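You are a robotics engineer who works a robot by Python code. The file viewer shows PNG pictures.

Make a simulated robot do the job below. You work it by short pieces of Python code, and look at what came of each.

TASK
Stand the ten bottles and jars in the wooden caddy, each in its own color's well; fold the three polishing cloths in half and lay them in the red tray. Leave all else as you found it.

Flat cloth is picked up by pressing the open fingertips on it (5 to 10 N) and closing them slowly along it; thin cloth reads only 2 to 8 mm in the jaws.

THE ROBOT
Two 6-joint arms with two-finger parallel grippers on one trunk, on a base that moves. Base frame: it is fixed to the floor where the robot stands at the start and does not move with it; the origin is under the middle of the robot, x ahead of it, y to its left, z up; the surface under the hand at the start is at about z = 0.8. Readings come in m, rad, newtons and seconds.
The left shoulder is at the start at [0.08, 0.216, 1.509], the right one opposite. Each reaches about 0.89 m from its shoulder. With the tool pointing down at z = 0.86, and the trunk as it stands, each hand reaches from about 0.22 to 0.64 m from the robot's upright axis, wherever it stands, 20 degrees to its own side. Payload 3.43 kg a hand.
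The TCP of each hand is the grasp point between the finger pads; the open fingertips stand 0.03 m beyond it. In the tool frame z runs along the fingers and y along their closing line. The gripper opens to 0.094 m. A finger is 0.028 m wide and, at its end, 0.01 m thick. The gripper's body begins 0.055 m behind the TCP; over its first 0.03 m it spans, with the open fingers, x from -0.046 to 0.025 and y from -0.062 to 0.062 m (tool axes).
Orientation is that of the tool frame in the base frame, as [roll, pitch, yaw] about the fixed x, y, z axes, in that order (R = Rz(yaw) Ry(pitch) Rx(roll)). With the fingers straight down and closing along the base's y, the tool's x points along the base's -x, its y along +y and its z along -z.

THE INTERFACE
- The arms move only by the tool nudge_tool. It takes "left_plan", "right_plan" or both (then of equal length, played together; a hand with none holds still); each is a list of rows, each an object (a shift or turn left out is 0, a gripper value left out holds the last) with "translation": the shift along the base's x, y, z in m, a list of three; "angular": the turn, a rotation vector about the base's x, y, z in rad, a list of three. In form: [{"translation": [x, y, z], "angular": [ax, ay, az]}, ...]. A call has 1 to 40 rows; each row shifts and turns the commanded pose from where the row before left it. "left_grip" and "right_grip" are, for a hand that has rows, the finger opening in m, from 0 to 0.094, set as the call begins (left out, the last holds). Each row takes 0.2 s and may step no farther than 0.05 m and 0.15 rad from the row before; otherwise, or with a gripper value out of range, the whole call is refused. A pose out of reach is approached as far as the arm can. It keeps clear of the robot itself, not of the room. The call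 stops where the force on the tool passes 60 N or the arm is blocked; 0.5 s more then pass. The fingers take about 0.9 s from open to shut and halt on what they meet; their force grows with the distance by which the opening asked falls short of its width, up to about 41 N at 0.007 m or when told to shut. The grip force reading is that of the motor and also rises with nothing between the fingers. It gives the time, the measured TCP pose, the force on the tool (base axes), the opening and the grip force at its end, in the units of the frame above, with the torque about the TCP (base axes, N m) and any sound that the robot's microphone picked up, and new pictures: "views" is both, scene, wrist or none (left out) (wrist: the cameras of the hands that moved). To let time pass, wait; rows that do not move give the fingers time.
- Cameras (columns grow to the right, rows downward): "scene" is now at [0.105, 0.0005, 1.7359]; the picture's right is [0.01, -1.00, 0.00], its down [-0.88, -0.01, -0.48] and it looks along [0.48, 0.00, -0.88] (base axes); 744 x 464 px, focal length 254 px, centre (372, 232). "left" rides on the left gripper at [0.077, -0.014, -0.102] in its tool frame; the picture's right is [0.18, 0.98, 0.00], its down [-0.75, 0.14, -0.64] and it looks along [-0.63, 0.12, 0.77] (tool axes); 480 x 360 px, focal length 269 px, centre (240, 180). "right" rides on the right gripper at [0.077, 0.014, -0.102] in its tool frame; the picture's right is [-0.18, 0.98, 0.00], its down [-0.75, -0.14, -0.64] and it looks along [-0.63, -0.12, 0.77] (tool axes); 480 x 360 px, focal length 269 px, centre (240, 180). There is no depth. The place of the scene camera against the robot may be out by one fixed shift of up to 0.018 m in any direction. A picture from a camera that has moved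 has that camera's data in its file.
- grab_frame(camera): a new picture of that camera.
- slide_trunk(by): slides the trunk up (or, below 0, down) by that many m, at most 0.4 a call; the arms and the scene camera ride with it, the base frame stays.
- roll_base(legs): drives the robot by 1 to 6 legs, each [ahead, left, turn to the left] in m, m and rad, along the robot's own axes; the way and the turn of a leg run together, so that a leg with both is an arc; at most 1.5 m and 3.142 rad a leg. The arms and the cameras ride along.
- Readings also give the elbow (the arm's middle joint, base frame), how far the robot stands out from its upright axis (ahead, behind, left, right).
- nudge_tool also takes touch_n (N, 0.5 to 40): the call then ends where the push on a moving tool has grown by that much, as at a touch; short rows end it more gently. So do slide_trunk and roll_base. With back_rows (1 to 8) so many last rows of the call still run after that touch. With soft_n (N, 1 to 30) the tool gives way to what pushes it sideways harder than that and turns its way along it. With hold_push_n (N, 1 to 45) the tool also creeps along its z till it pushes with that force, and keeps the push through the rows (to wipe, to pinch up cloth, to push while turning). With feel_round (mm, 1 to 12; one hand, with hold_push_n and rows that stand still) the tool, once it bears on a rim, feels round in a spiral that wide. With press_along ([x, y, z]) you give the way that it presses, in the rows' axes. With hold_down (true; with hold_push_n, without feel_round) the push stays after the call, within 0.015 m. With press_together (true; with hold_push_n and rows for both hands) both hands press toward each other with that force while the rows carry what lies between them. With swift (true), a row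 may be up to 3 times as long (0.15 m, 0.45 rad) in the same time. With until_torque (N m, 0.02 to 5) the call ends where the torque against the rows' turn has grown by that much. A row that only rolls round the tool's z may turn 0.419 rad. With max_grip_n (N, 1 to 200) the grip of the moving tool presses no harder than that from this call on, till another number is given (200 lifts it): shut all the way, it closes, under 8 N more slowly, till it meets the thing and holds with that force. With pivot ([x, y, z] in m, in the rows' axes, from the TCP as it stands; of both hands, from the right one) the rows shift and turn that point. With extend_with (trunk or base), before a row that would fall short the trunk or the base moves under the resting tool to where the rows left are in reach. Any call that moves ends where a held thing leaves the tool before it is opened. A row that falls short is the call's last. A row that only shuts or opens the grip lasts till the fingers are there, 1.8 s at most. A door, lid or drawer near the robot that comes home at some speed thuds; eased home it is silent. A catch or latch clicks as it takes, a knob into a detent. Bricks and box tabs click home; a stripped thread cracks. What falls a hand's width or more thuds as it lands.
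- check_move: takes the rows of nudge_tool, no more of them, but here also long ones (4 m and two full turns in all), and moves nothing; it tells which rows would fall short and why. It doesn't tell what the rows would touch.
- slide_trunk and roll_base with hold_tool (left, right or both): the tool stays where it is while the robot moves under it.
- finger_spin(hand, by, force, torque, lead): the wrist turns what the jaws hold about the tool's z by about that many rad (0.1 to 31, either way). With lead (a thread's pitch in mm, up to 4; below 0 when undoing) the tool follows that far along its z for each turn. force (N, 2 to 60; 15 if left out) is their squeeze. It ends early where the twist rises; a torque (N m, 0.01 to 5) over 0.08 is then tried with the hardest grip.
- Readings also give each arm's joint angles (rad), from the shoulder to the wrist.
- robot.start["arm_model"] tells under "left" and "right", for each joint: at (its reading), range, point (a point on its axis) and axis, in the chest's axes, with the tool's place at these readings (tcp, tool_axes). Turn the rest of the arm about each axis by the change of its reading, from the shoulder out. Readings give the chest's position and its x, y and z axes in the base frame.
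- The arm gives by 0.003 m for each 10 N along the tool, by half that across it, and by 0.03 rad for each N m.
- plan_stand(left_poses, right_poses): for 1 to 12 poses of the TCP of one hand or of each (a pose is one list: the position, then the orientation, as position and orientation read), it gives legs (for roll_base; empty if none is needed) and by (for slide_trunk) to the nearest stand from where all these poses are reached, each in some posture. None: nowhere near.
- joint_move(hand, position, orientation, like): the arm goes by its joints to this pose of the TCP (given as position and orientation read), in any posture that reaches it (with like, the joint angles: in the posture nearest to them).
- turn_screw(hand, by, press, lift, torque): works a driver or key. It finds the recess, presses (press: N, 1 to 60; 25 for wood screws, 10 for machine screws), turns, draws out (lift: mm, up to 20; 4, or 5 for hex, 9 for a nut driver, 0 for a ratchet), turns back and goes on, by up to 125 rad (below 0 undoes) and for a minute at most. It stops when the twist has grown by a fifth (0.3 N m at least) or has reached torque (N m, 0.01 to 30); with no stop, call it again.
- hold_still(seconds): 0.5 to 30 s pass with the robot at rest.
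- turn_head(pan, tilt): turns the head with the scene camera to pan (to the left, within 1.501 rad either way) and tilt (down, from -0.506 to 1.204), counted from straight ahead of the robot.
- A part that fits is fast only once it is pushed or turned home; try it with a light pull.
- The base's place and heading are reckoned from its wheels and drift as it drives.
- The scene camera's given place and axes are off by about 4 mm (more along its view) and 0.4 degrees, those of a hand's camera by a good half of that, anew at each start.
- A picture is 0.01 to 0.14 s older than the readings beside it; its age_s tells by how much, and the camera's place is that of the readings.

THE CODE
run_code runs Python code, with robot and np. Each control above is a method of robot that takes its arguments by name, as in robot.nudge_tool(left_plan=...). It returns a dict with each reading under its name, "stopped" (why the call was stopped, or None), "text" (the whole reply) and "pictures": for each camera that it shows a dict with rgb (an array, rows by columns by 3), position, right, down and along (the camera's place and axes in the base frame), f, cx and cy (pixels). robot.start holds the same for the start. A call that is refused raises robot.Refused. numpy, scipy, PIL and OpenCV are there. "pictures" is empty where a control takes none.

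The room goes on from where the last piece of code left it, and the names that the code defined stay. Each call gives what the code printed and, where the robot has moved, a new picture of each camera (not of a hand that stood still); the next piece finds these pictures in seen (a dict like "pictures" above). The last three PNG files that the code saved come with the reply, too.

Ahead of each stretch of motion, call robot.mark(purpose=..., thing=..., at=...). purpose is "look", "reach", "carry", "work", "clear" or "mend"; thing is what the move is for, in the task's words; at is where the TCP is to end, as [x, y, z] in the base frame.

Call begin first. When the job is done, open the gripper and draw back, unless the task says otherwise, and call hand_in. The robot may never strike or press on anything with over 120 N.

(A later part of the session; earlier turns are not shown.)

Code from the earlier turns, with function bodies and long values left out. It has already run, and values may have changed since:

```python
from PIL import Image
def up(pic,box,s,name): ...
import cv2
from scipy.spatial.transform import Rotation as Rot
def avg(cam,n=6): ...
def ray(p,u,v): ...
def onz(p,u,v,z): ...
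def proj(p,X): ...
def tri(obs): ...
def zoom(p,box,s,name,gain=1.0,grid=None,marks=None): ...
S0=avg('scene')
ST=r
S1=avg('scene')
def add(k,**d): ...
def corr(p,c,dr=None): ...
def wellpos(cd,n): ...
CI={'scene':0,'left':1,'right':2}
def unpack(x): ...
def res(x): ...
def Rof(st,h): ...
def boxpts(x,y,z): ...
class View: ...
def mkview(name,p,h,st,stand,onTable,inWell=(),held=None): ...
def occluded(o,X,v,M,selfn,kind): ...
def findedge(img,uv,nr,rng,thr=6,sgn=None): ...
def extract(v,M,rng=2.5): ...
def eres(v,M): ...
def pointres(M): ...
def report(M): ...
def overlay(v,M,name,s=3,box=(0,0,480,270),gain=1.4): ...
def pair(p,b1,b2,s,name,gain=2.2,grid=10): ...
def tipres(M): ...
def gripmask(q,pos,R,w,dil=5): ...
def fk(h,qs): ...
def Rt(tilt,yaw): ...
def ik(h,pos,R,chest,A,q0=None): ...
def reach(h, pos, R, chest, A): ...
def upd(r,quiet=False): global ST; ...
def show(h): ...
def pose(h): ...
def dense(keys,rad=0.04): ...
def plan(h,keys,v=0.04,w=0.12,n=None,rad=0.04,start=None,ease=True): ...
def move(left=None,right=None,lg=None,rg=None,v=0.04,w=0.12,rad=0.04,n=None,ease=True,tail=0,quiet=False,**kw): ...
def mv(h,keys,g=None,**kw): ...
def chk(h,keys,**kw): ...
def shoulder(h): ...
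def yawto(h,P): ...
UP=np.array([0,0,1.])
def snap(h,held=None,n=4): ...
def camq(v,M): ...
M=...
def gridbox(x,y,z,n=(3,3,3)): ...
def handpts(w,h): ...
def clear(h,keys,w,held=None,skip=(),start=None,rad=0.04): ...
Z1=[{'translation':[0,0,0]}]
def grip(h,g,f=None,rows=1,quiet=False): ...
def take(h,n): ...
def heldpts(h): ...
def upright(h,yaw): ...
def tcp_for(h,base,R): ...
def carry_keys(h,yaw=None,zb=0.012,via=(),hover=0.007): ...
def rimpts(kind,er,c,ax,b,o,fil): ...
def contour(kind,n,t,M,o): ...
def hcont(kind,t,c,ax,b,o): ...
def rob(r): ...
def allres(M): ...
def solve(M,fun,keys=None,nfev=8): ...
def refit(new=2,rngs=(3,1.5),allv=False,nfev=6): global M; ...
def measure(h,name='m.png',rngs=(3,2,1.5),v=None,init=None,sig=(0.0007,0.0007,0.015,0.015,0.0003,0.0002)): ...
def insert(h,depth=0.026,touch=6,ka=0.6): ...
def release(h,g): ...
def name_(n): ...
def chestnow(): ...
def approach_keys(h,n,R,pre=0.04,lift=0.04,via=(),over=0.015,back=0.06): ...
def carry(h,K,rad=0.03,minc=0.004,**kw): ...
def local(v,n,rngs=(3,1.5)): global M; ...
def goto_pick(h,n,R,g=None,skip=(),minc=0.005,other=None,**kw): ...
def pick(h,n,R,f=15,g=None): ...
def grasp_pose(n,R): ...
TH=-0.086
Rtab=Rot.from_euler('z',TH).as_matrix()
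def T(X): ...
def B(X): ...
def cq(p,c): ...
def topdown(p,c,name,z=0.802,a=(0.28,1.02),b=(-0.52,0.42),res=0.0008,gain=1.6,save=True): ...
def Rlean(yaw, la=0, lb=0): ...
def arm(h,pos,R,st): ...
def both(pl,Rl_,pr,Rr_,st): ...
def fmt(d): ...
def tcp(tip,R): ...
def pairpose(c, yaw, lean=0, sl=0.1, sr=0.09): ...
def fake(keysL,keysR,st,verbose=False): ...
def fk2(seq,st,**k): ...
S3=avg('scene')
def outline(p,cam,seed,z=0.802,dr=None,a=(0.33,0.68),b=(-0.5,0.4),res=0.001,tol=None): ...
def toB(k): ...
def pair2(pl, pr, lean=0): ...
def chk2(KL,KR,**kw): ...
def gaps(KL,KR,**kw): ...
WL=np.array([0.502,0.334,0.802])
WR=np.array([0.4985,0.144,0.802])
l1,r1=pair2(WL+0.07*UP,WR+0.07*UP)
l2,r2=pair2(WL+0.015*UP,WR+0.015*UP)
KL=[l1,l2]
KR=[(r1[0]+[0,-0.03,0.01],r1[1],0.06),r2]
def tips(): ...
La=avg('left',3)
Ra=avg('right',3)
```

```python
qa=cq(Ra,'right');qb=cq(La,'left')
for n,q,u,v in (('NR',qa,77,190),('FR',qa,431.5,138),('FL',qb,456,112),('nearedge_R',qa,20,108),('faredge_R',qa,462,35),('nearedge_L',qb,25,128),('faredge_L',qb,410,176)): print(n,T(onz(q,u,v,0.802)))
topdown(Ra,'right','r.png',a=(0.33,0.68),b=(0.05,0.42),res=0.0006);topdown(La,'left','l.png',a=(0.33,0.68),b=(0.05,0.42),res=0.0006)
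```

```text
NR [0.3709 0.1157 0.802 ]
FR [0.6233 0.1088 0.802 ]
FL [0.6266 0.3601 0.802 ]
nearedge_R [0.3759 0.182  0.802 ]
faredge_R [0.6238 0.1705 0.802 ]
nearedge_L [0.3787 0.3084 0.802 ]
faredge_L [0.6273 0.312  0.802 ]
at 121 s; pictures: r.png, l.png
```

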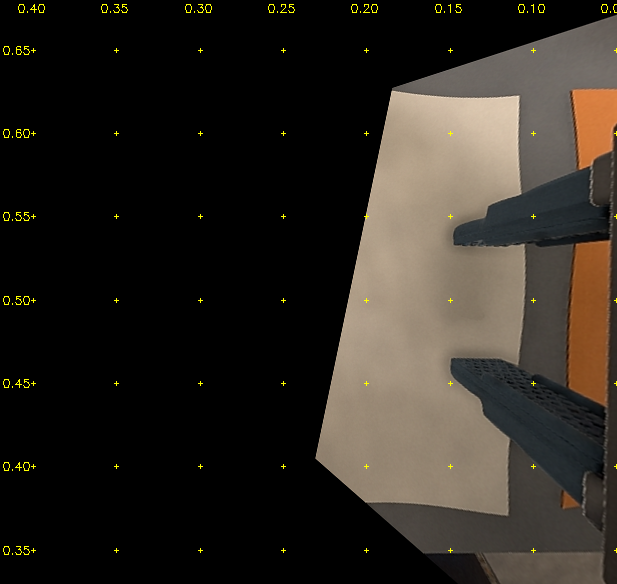

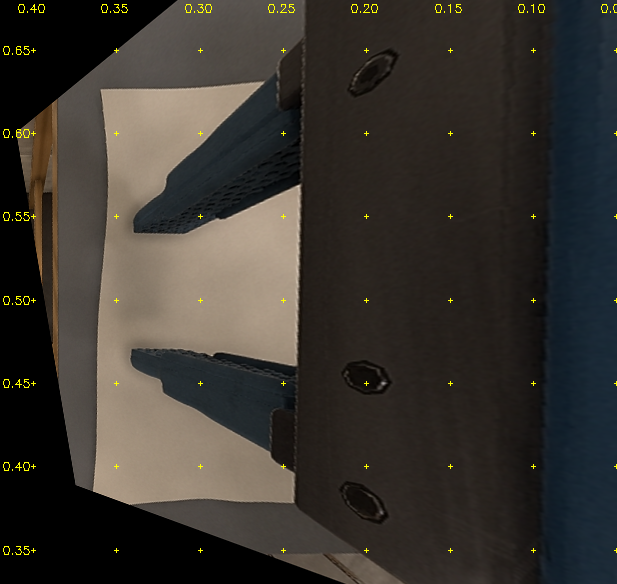

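```python
def press(pl,pr,f=7,rows=6):
    t=tips();a={}
    for h,p in(('left',pl),('right',pr)):
        d=B(np.r_[p[:2]-t[h][:2],0]);d[2]=-max(0,t[h][2]-0.811)
        a[h+'_plan']=[{'translation':d.tolist()}]+Z1*rows
    upd(robot.nudge_tool(**a,hold_push_n=f));show('left');show('right');print(ST.get('left_mean force'),ST.get('right_mean force'));tips()
WL=np.array([0.5023,0.334,0.802]);WR=np.array([0.498,0.144,0.802])
robot.mark(purpose="work",thing="white polishing cloth",at=(B(WL)+0.03*UP).tolist())
press(WL,WR)
print(ST['text'][:600])
```

```text
tips {'left': array([0.5034, 0.3335, 0.8163]), 'right': array([0.5004, 0.1427, 0.8158])} span 0.1908
t 122.9 stopped None chest [0.0841, 0.0066, 1.4587] []
  left [0.5286, 0.2896, 0.8315] [3.14, -0.004, 1.468] F [0.0, -1.4, 8.2] w 0.0604 g 0.1 q [0.3, 0.005, 0.0, 1.491, -0.002, -1.494, -1.887]
  right [0.5083, 0.1011, 0.8312] [3.138, -0.004, 1.464] F [0.1, -0.2, 5.4] w 0.0596 g 0.1 q [-0.805, 0.41, 0.0, 0.942, 0.0, -1.347, 2.395]
[-0.04, -1.21, 1.55] [-0.16, 0.15, 1.02]
tips {'left': array([0.5018, 0.3341, 0.8015]), 'right': array([0.4978, 0.1445, 0.8012])} span 0.1896
time_s: 122.9
left_position: [0.5286, 0.2896, 0.8315]
left_orientation: [3.14, -0.004, 1.468]
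left_force: [0.0, -1.4, 8.2]
left_mean force: [-0.04, -1.21, 1.55]
left_torque: [0.09, 0.33, -0.1]
left_gripper_width: 0.0604
left_grasp_force: 0.1
left_joint angles: [0.3, 0.005, 0.0, 1.491, -0.002, -1.494, -1.887]
left_elbow: [0.222, 0.223, 1.097]
right_position: [0.5083, 0.1011, 0.8312]
right_orientation: [3.138, -0.004, 1.464]
right_force: [0.1, -0.2, 5.4]
right_mean force: [-0.16, 0.15, 1.02]
right_torque: [-0.16, 0.07, 0.05]
right_gripper_width: 0.0596
right_grasp_force: 0.1
right_joint angles:
at 123 s; pictures: scene, right, left
```

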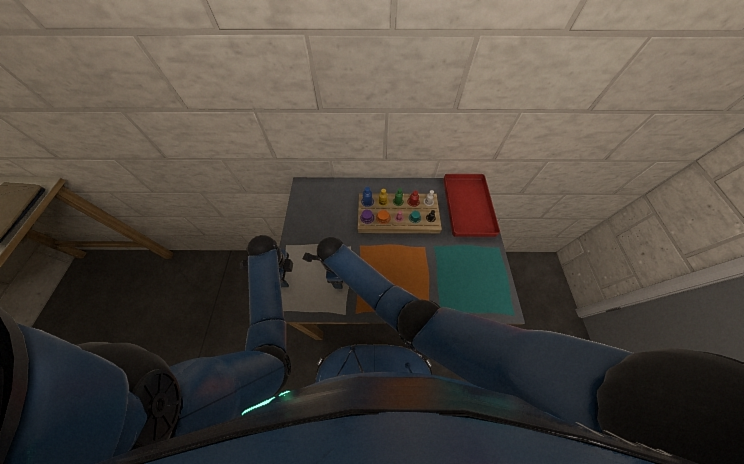

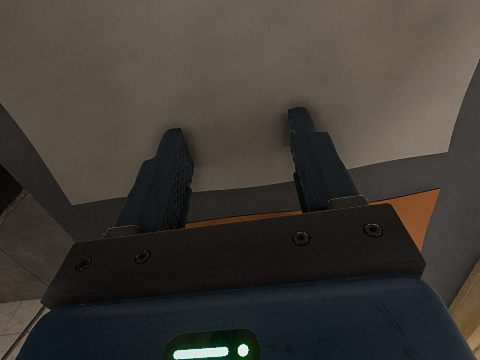

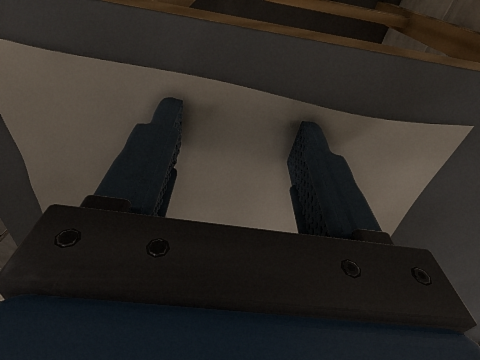

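```python
upd(robot.nudge_tool(left_plan=Z1*10,right_plan=[{'translation':[0,0,-0.0006]}]+Z1*9,left_grip=0,right_grip=0,hold_push_n=7,max_grip_n=22));show('left');show('right');tips()
La=avg('left',3);Ra=avg('right',3);Sa=avg('scene',3)
zoom(La,(0,0,480,260),3,'l.png',2.0);zoom(Ra,(0,0,480,260),3,'r.png',2.0)
topdown(Sa,'scene','s1.png',a=(0.3,0.7),b=(0.0,0.42),res=0.0006)
```

```text
t 127.9 stopped None chest [0.084, 0.0069, 1.4585] []
  left [0.529, 0.2895, 0.8314] [3.136, -0.004, 1.466] F [-1.4, -2.3, 7.4] w 0.0034 g 20.9 q [0.3, 0.005, 0.0, 1.492, 0.0, -1.492, -1.888]
  right [0.508, 0.1015, 0.8311] [3.14, -0.002, 1.461] F [-1.2, 0.8, 6.5] w 0.003 g 20.5 q [-0.805, 0.412, 0.0, 0.937, 0.0, -1.349, 2.398]
tips {'left': array([0.5023, 0.334 , 0.8014]), 'right': array([0.4975, 0.1448, 0.8011])} span 0.1892
at 128 s; pictures: scene, right, left, l.png, r.png, s1.png
```

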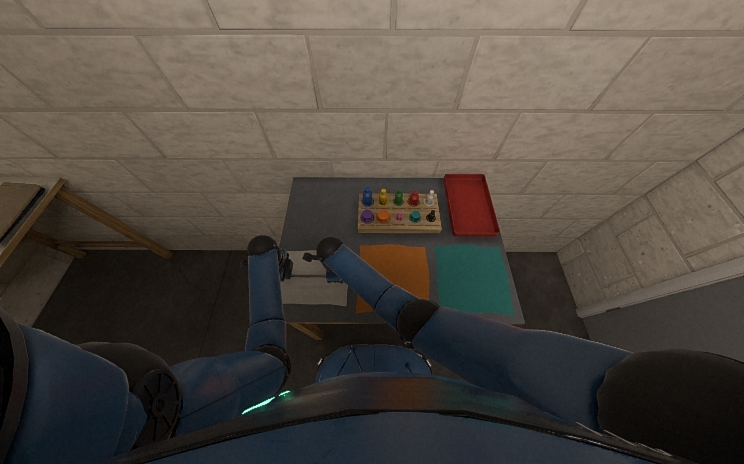

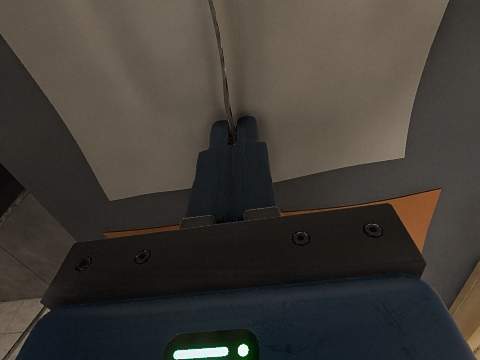

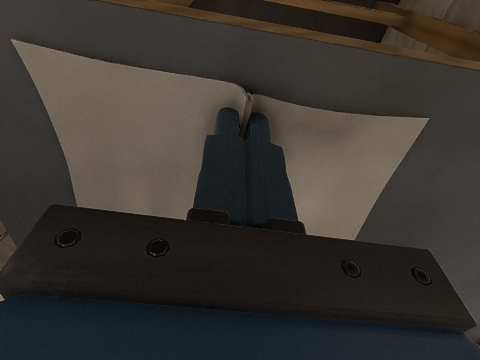

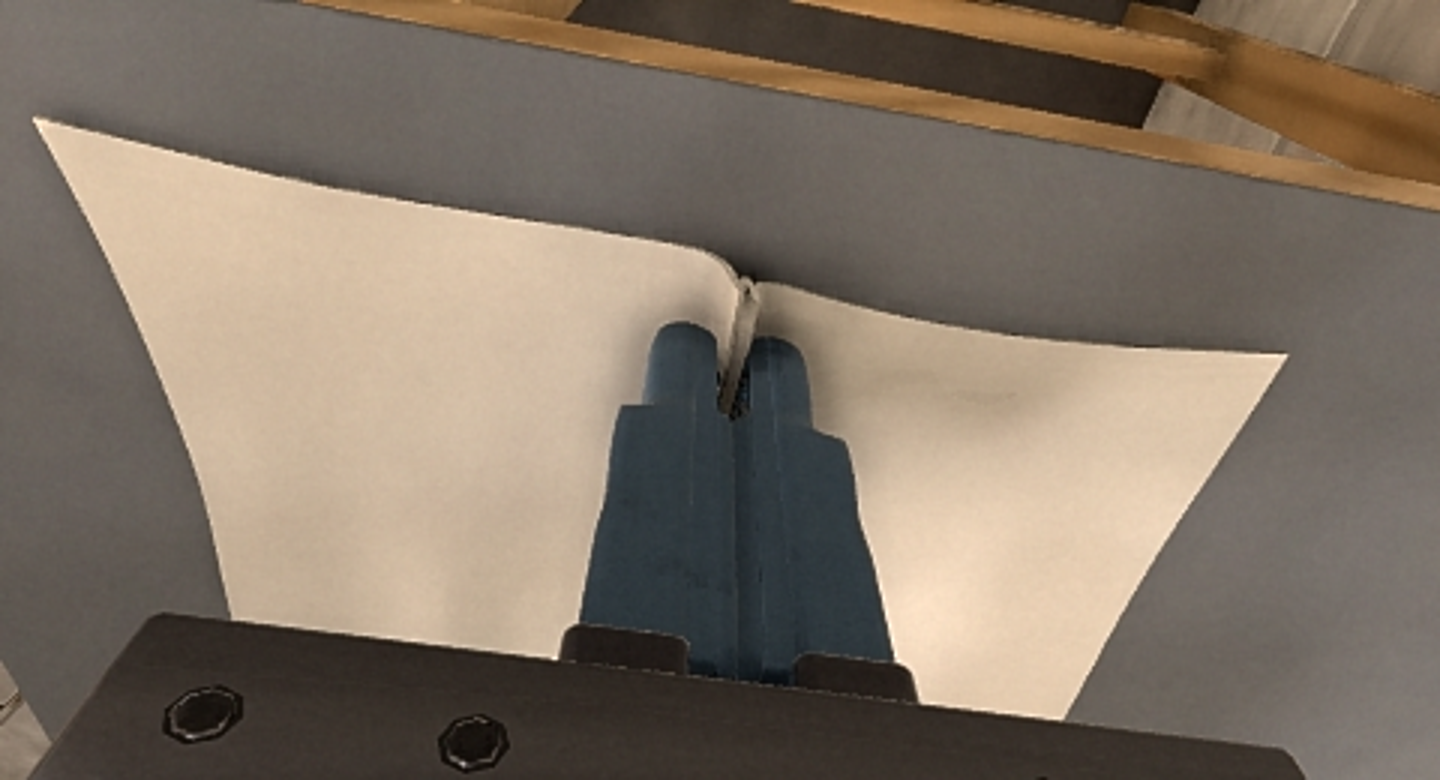

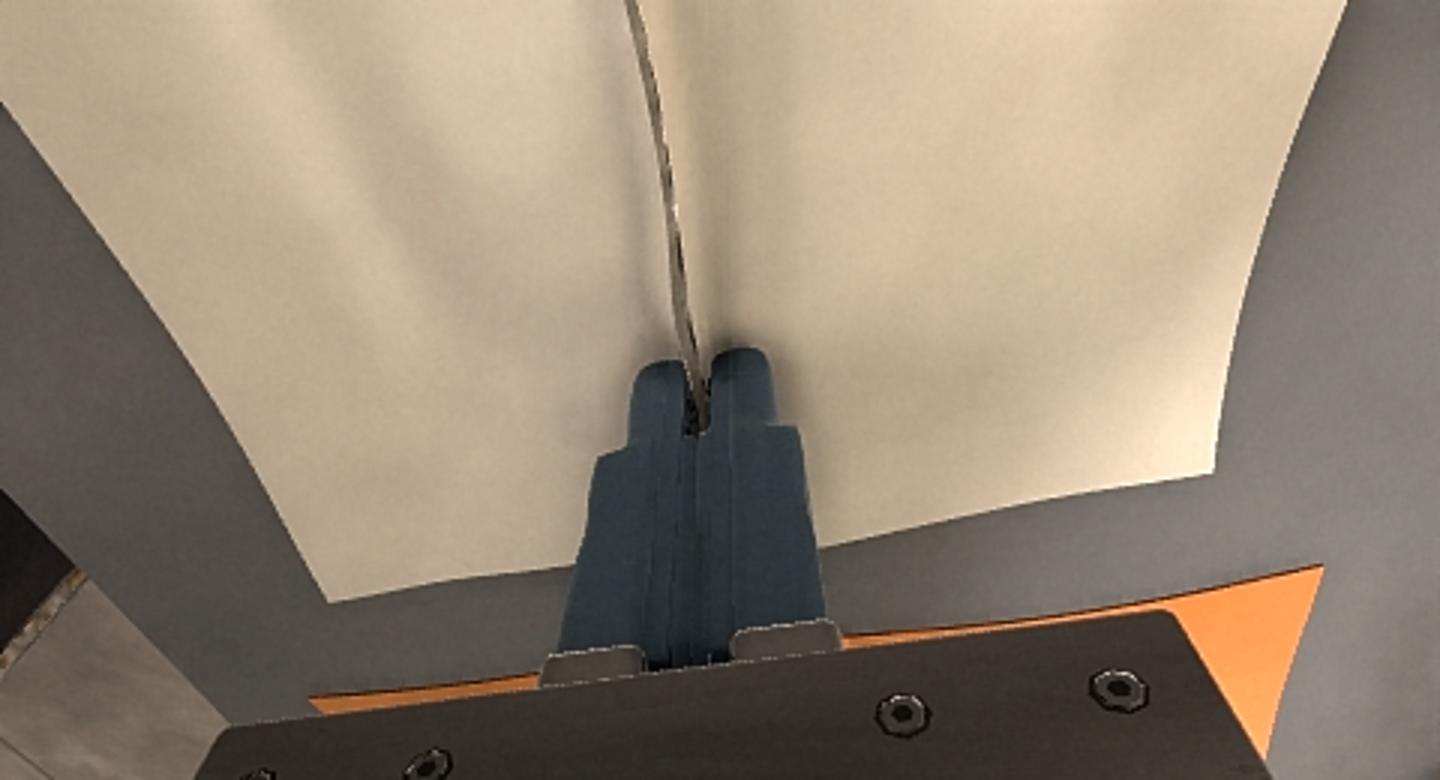

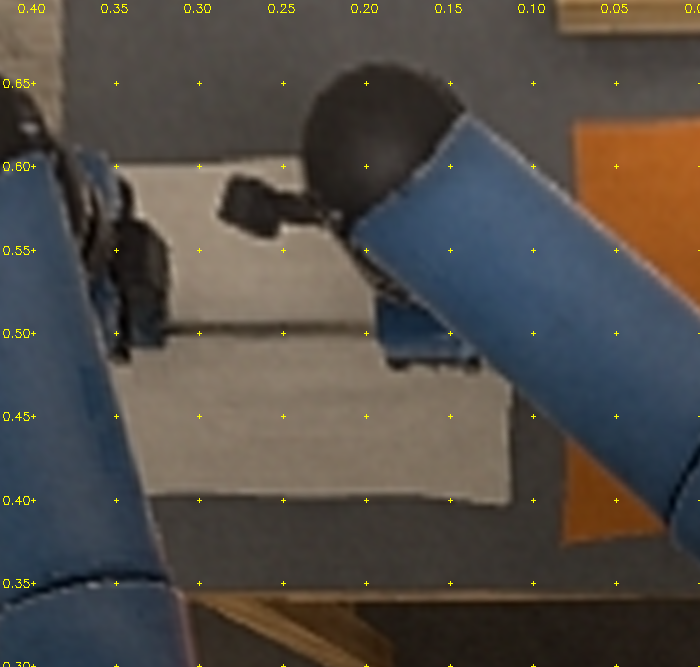

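```python
qa=cq(Ra,'right');qb=cq(La,'left')
for n,q,u,v in (('NR',qa,109.5,200.7),('FR',qa,404.5,157.5),('NL',qb,11,39),('FL',qb,429.3,117.7)): print(n,T(onz(q,u,v,0.802)))
(Pl,Rl),(Pr,Rr)=pose('left'),pose('right')
KL=[(Pl+0.145*UP,Rl)];KR=[(Pr+0.145*UP,Rr)]
print(chk2(KL,KR,v=0.025))
robot.mark(purpose="work",thing="white polishing cloth",at=KL[0][0].tolist())
move(left=KL,right=KR,v=0.025,tail=2);tips()
La=avg('left',3);Ra=avg('right',3);Sa=avg('scene',3)
zoom(La,(0,0,480,260),3,'l.png',2.0);zoom(Ra,(0,0,480,260),3,'r.png',2.0);zoom(Sa,(220,190,400,330),6,'s1.png',1.8)
```

```text
NR [0.3985 0.1145 0.802 ]
FR [0.5968 0.1103 0.802 ]
NL [0.398  0.3647 0.802 ]
FL [0.6    0.3599 0.802 ]
(8, 'every row is in reach')
t 130.0 stopped None chest [0.0856, 0.0074, 1.4584] []
  left [0.5284, 0.2895, 0.9737] [3.138, 0.0, 1.466] F [2.3, -1.5, -1.1] w 0.0034 g 21.3 q [0.3, 0.016, 0.0, 1.932, 0.0, -1.944, -1.888]
  right [0.5087, 0.1012, 0.9731] [-3.141, 0.002, 1.461] F [1.5, 2.1, 0.6] w 0.003 g 20.6 q [-0.805, 0.367, 0.0, 1.463, -0.002, -1.829, 2.396]
tips {'left': array([0.5017, 0.3338, 0.9437]), 'right': array([0.4981, 0.1445, 0.9431])} span 0.1894
at 131 s; pictures: scene, right, left, l.png, r.png, s1.png
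```

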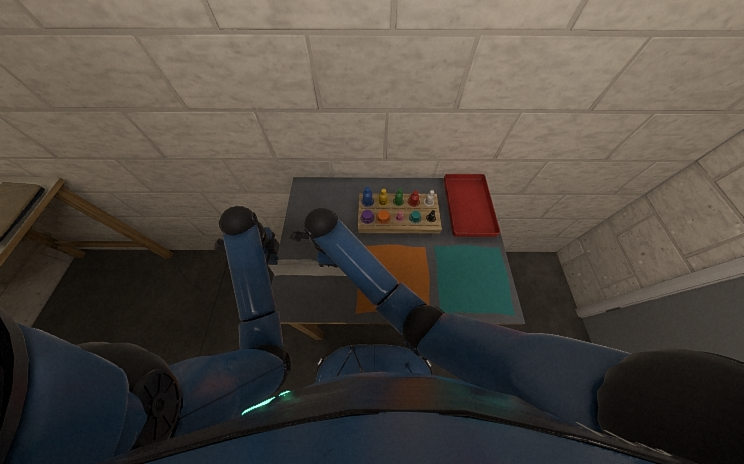

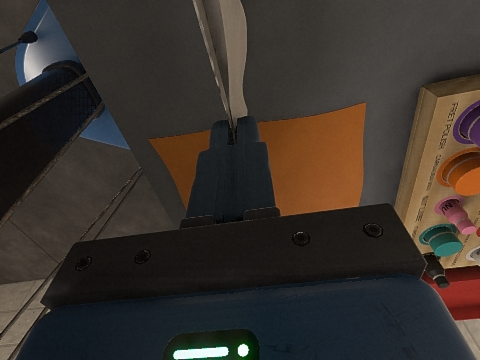

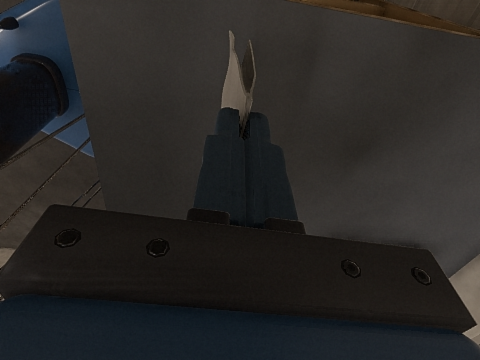

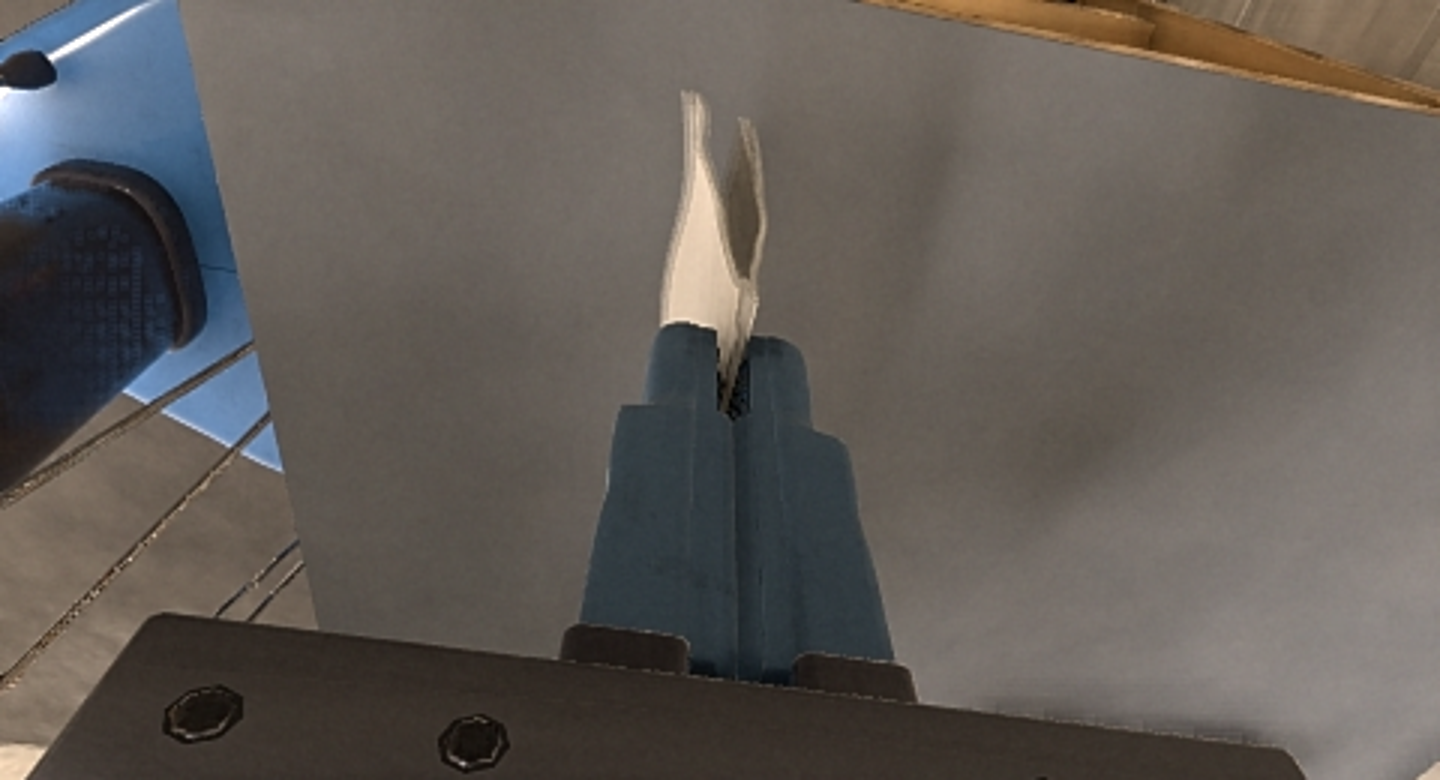

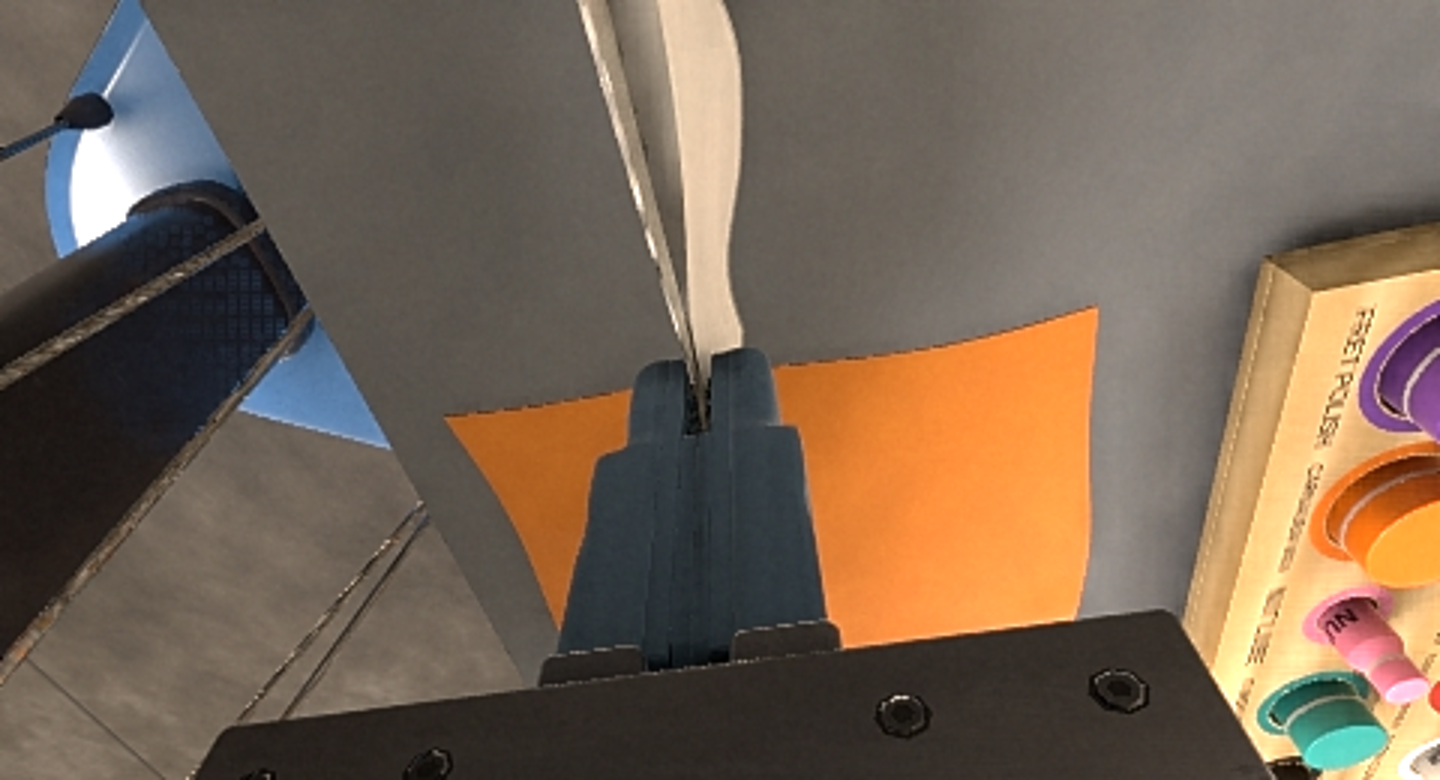

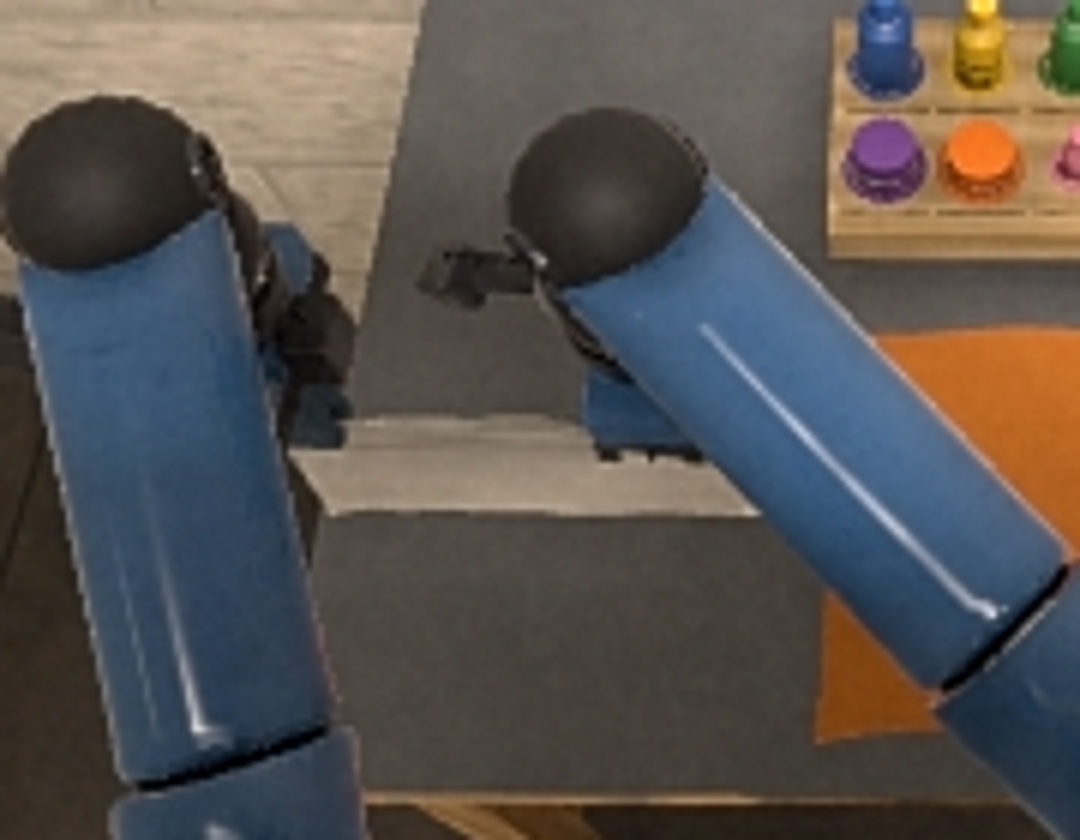

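```python
robot.mark(purpose="look",thing="floor on the way to the red tray",at=pose('right')[0].tolist())
upd(robot.turn_head(pan=-1.35,tilt=0.85))
Sh=avg('scene',3)
p=dict(Sh);p['rgb']=255*(Sh['rgb']/255)**0.7
zoom(p,(0,0,744,464),2,'s2.png',1.0,50)
topdown(p,'scene','s1.png',z=0.0,a=(-0.9,1.1),b=(-1.6,0.0),res=0.002,gain=1.0)
```

```text
t 133.3 stopped None chest [0.0857, 0.0075, 1.4584] []
at 133 s; pictures: scene, s2.png, s1.png
```

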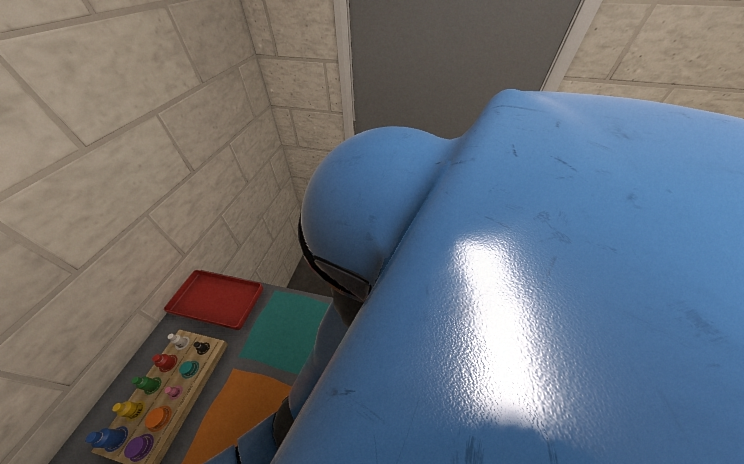

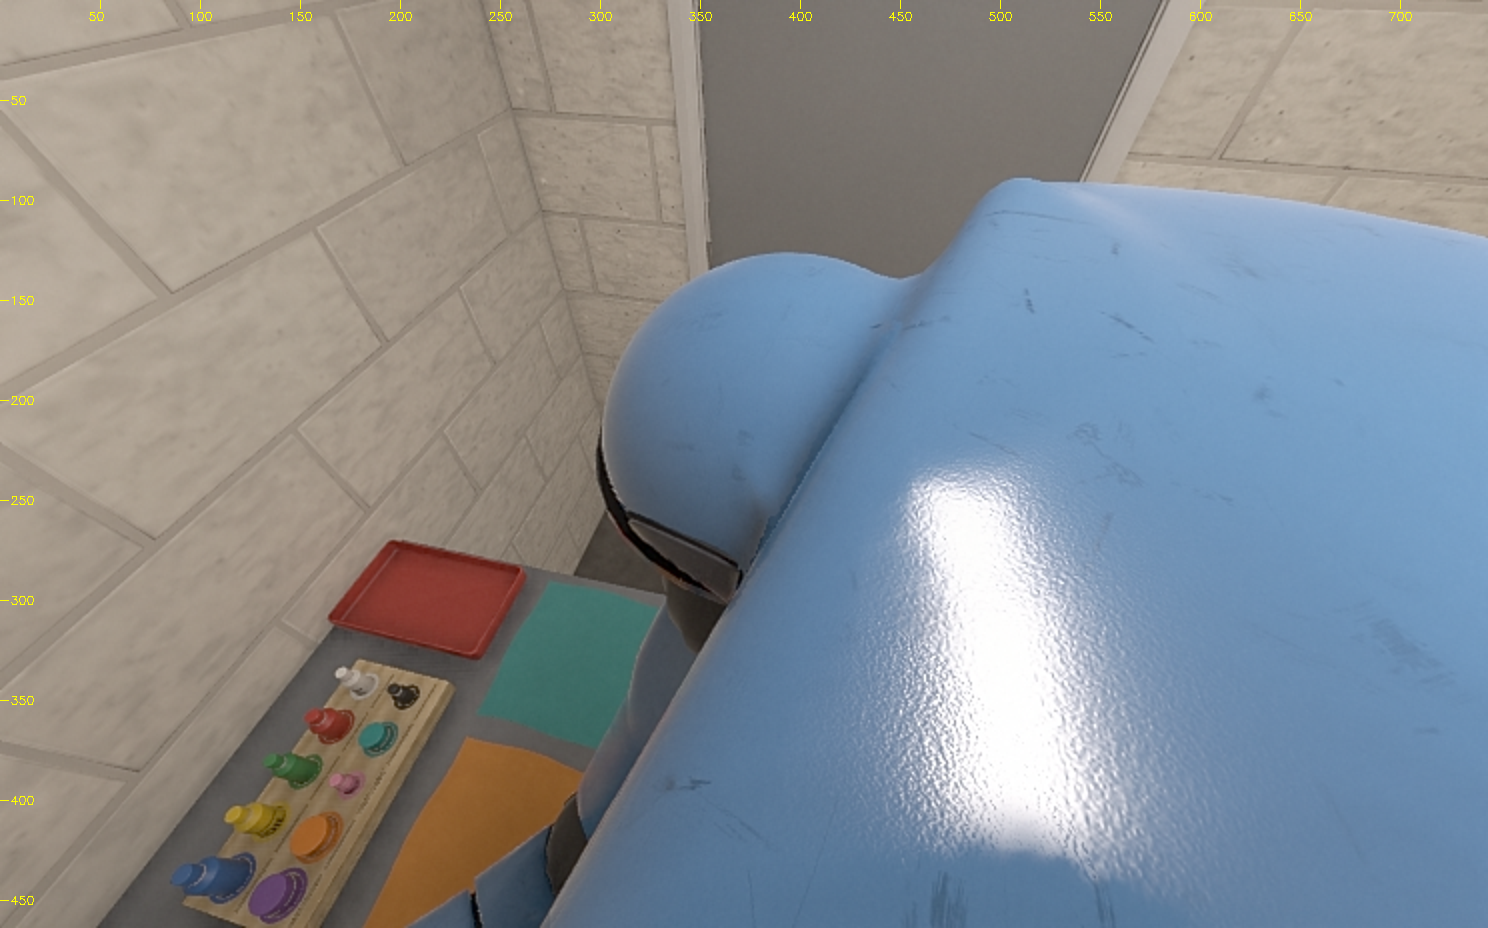

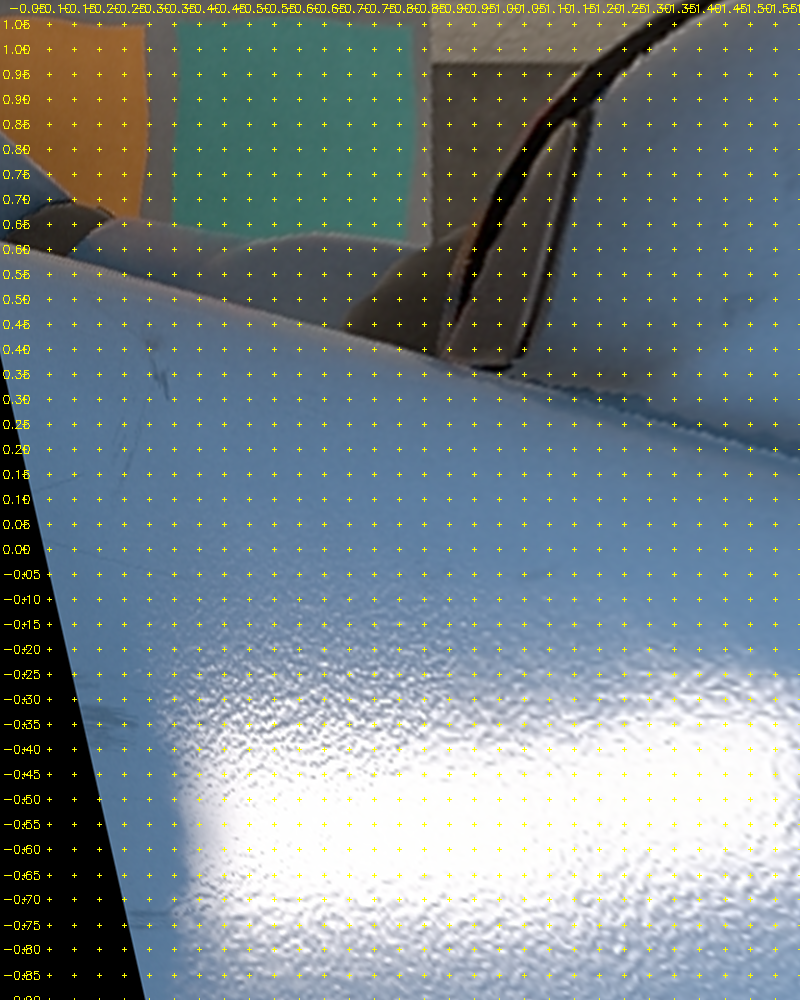

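```python
upd(robot.turn_head(pan=0.0,tilt=1.066))
Ra=avg('right',4);La=avg('left',4);Sa=avg('scene',4)
def fl(p,c):
    p=dict(p);p['rgb']=255*(p['rgb']/255)**0.6
    im,aa,bb=topdown(p,c,None,z=0.0,a=(-0.8,1.1),b=(-1.5,0.2),res=0.004,save=False)
    q=cq(p,c);dep=(B(np.stack([aa,bb,0*aa],-1))-q['position'])@q['along'];im[dep<0.05]=0
    im=np.clip(im,0,255).astype(np.uint8)
    th=np.linspace(0,np.pi/2,12)
    for t in th: cv2.circle(im,(int((0.2+0.44+0.38*np.sin(t))/0.004),int((1.1-0.394+0.38*np.cos(t))/0.004)),int(0.38/0.004),(255,255,0),1) if t in(th[0],th[5],th[-1]) else None
    return im
Image.fromarray(np.hstack([fl(Ra,'right'),fl(La,'left'),fl(Sa,'scene')])).save('s1.png')
p=dict(Ra);p['rgb']=255*(p['rgb']/255)**0.6;zoom(p,(0,0,480,360),2,'r.png')
```

```text
t 135.2 stopped None chest [0.0857, 0.0075, 1.4584] []
at 135 s; pictures: scene, s1.png, r.png
```

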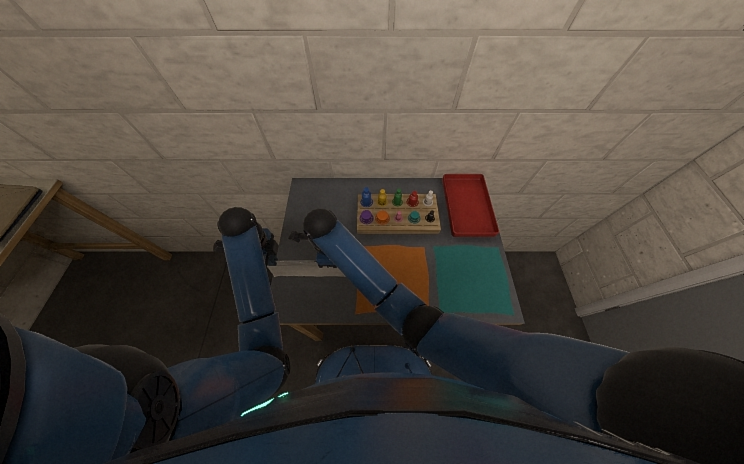

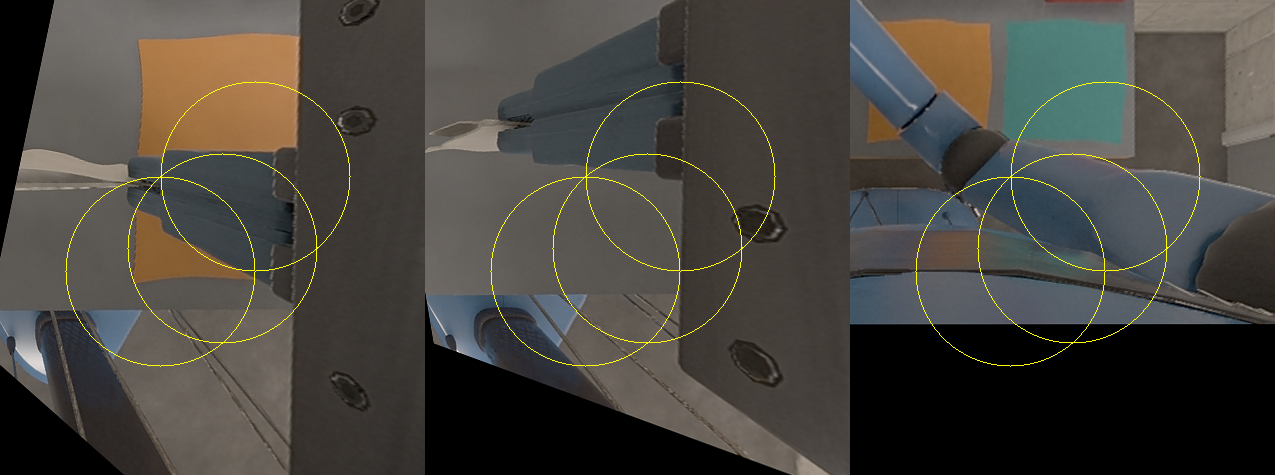

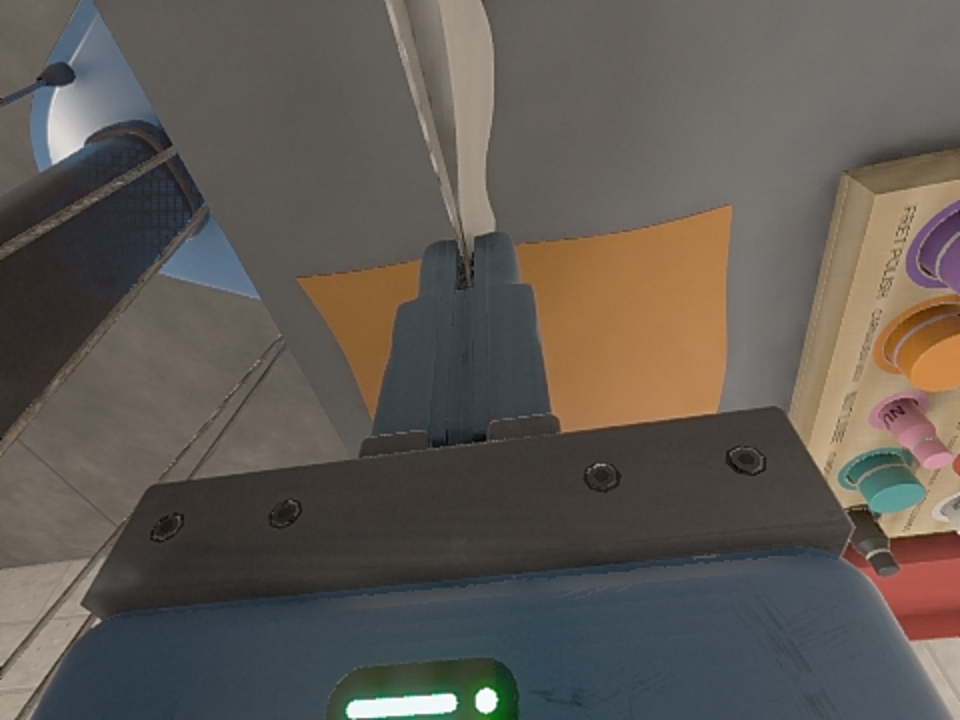

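```python
print(T(ST['chest position']),np.arctan2(ST['chest axes'][0][1],ST['chest axes'][0][0])-TH)
robot.mark(purpose="carry",thing="white polishing cloth",at=B([0.71,-0.405,0.84]).tolist())
upd(robot.roll_base(legs=[[-0.06,-0.455,0.0],[0.0,-0.37*1.42,1.42]]));show('left');show('right')
print(ST['robot x, y, heading'],T(ST['chest position']),ST['stands out'])
S4=avg('scene');topdown(S4,'scene','s1.png')
```

```text
[0.0847 0.0148 1.4584] -0.001916546474420161
t 141.8 stopped None chest [0.2545, -0.8431, 1.4584] ['cut short: leg 2']
  left [0.0617, -0.3553, 0.9728] [3.138, 0.002, 2.845] F [2.4, 0.5, 1.8] w 0.0033 g 20.2 q [0.3, 0.016, 0.0, 1.93, 0.002, -1.943, -1.89]
  right [0.243, -0.4108, 0.9724] [-3.142, 0.002, 2.85] F [-1.7, 0.2, 1.4] w 0.003 g 20.2 q [-0.805, 0.363, 0.0, 1.466, 0.0, -1.827, 2.389]
[0.2575, -0.8418, 1.29] [ 0.326  -0.8181  1.4584] [0.47, 0.38, 0.43, 0.38]
at 142 s; pictures: scene, right, left, s1.png
```

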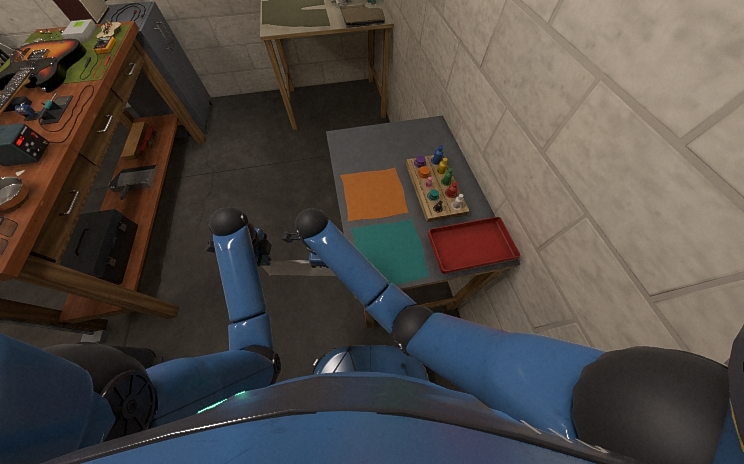

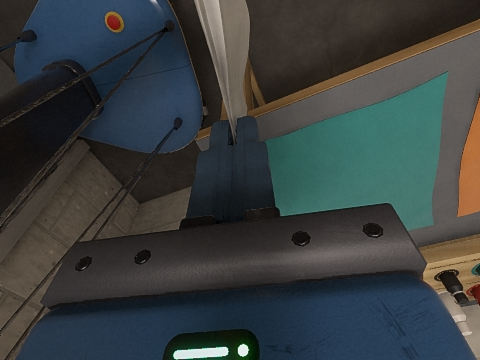

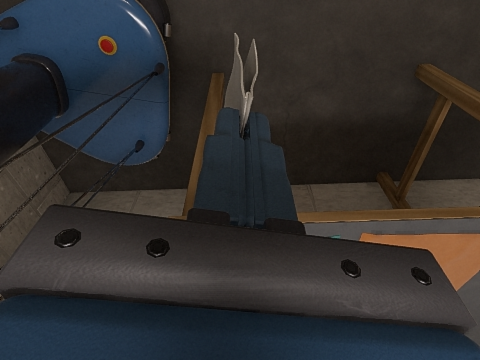

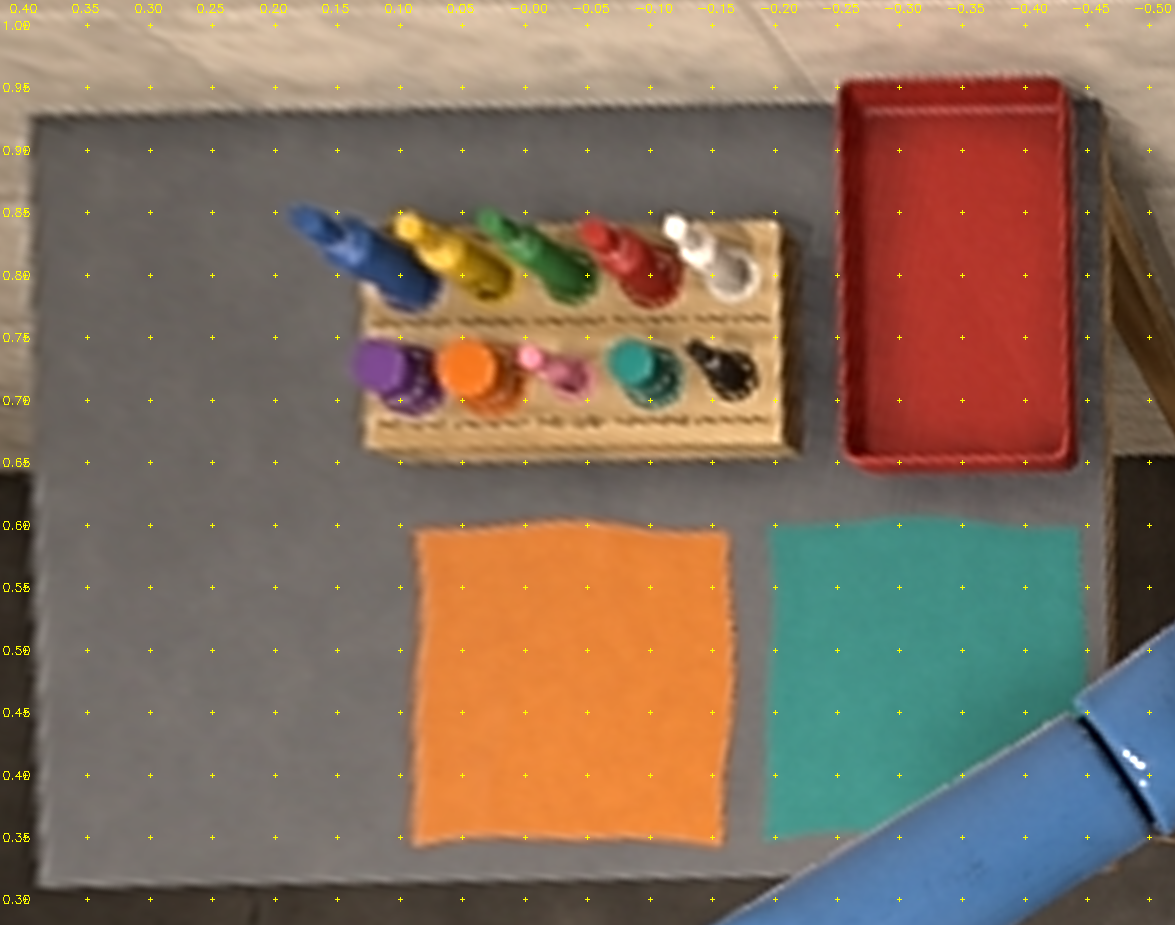

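```python
print(ST['text']);print({k:v for k,v in ST.items() if k not in('pictures','text') and 'left' not in k and 'right' not in k})
R4=avg('right');L4=avg('left')
for p,n in((R4,'r.png'),(L4,'l.png')):
    p=dict(p);p['rgb']=255*(p['rgb']/255)**0.6;zoom(p,(0,0,480,300),3,n,1.0,20)
p=dict(S4);p['rgb']=255*(p['rgb']/255)**0.7;zoom(p,(290,100,600,400),4,'s1.png',1.0,20)
```

```text
time_s: 141.8
left_position: [0.0617, -0.3553, 0.9728]
left_orientation: [3.138, 0.002, 2.845]
left_force: [2.4, 0.5, 1.8]
left_torque: [-0.21, 0.09, 0.02]
left_gripper_width: 0.0033
left_grasp_force: 20.2
left_joint angles: [0.3, 0.016, 0.0, 1.93, 0.002, -1.943, -1.89]
left_elbow: [0.07, -0.666, 1.097]
right_position: [0.243, -0.4108, 0.9724]
right_orientation: [-3.142, 0.002, 2.85]
right_force: [-1.7, 0.2, 1.4]
right_torque: [-0.05, -0.29, -0.15]
right_gripper_width: 0.003
right_grasp_force: 20.2
right_joint angles: [-0.805, 0.363, 0.0, 1.466, 0.0, -1.827, 2.389]
right_elbow: [0.403, -0.685, 1.133]
trunk travel left (down, up): [-0.79, 0.05]
robot x, y, heading: [0.2575, -0.8418, 1.29]
stands out: [0.47, 0.38, 0.43, 0.38]
chest position: [0.2545, -0.8431, 1.4584]
chest axes: [[0.2741, 0.9617, -0.0004], [-0.9617, 0.2741, -0.0014], [-0.0012, 0.0008, 1.0]]
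head pan, tilt: [0.0, 1.066]
cut short: leg 2
{'stopped': None, 'time_s': 141.8, 'robot x, y, heading': [0.2575, -0.8418, 1.29], 'stands out': [0.47, 0.38, 0.43, 0.38], 'chest position': [0.2545, -0.8431, 1.4584], 'chest axes': [[0.2741, 0.9617, -0.0004], [-0.9617, 0.2741, -0.0014], [-0.0012, 0.0008, 1.0]], 'head pan, tilt': [0.0, 1.066], 'cut short': 'leg 2'}
at 142 s; pictures: r.png, l.png, s1.png
```

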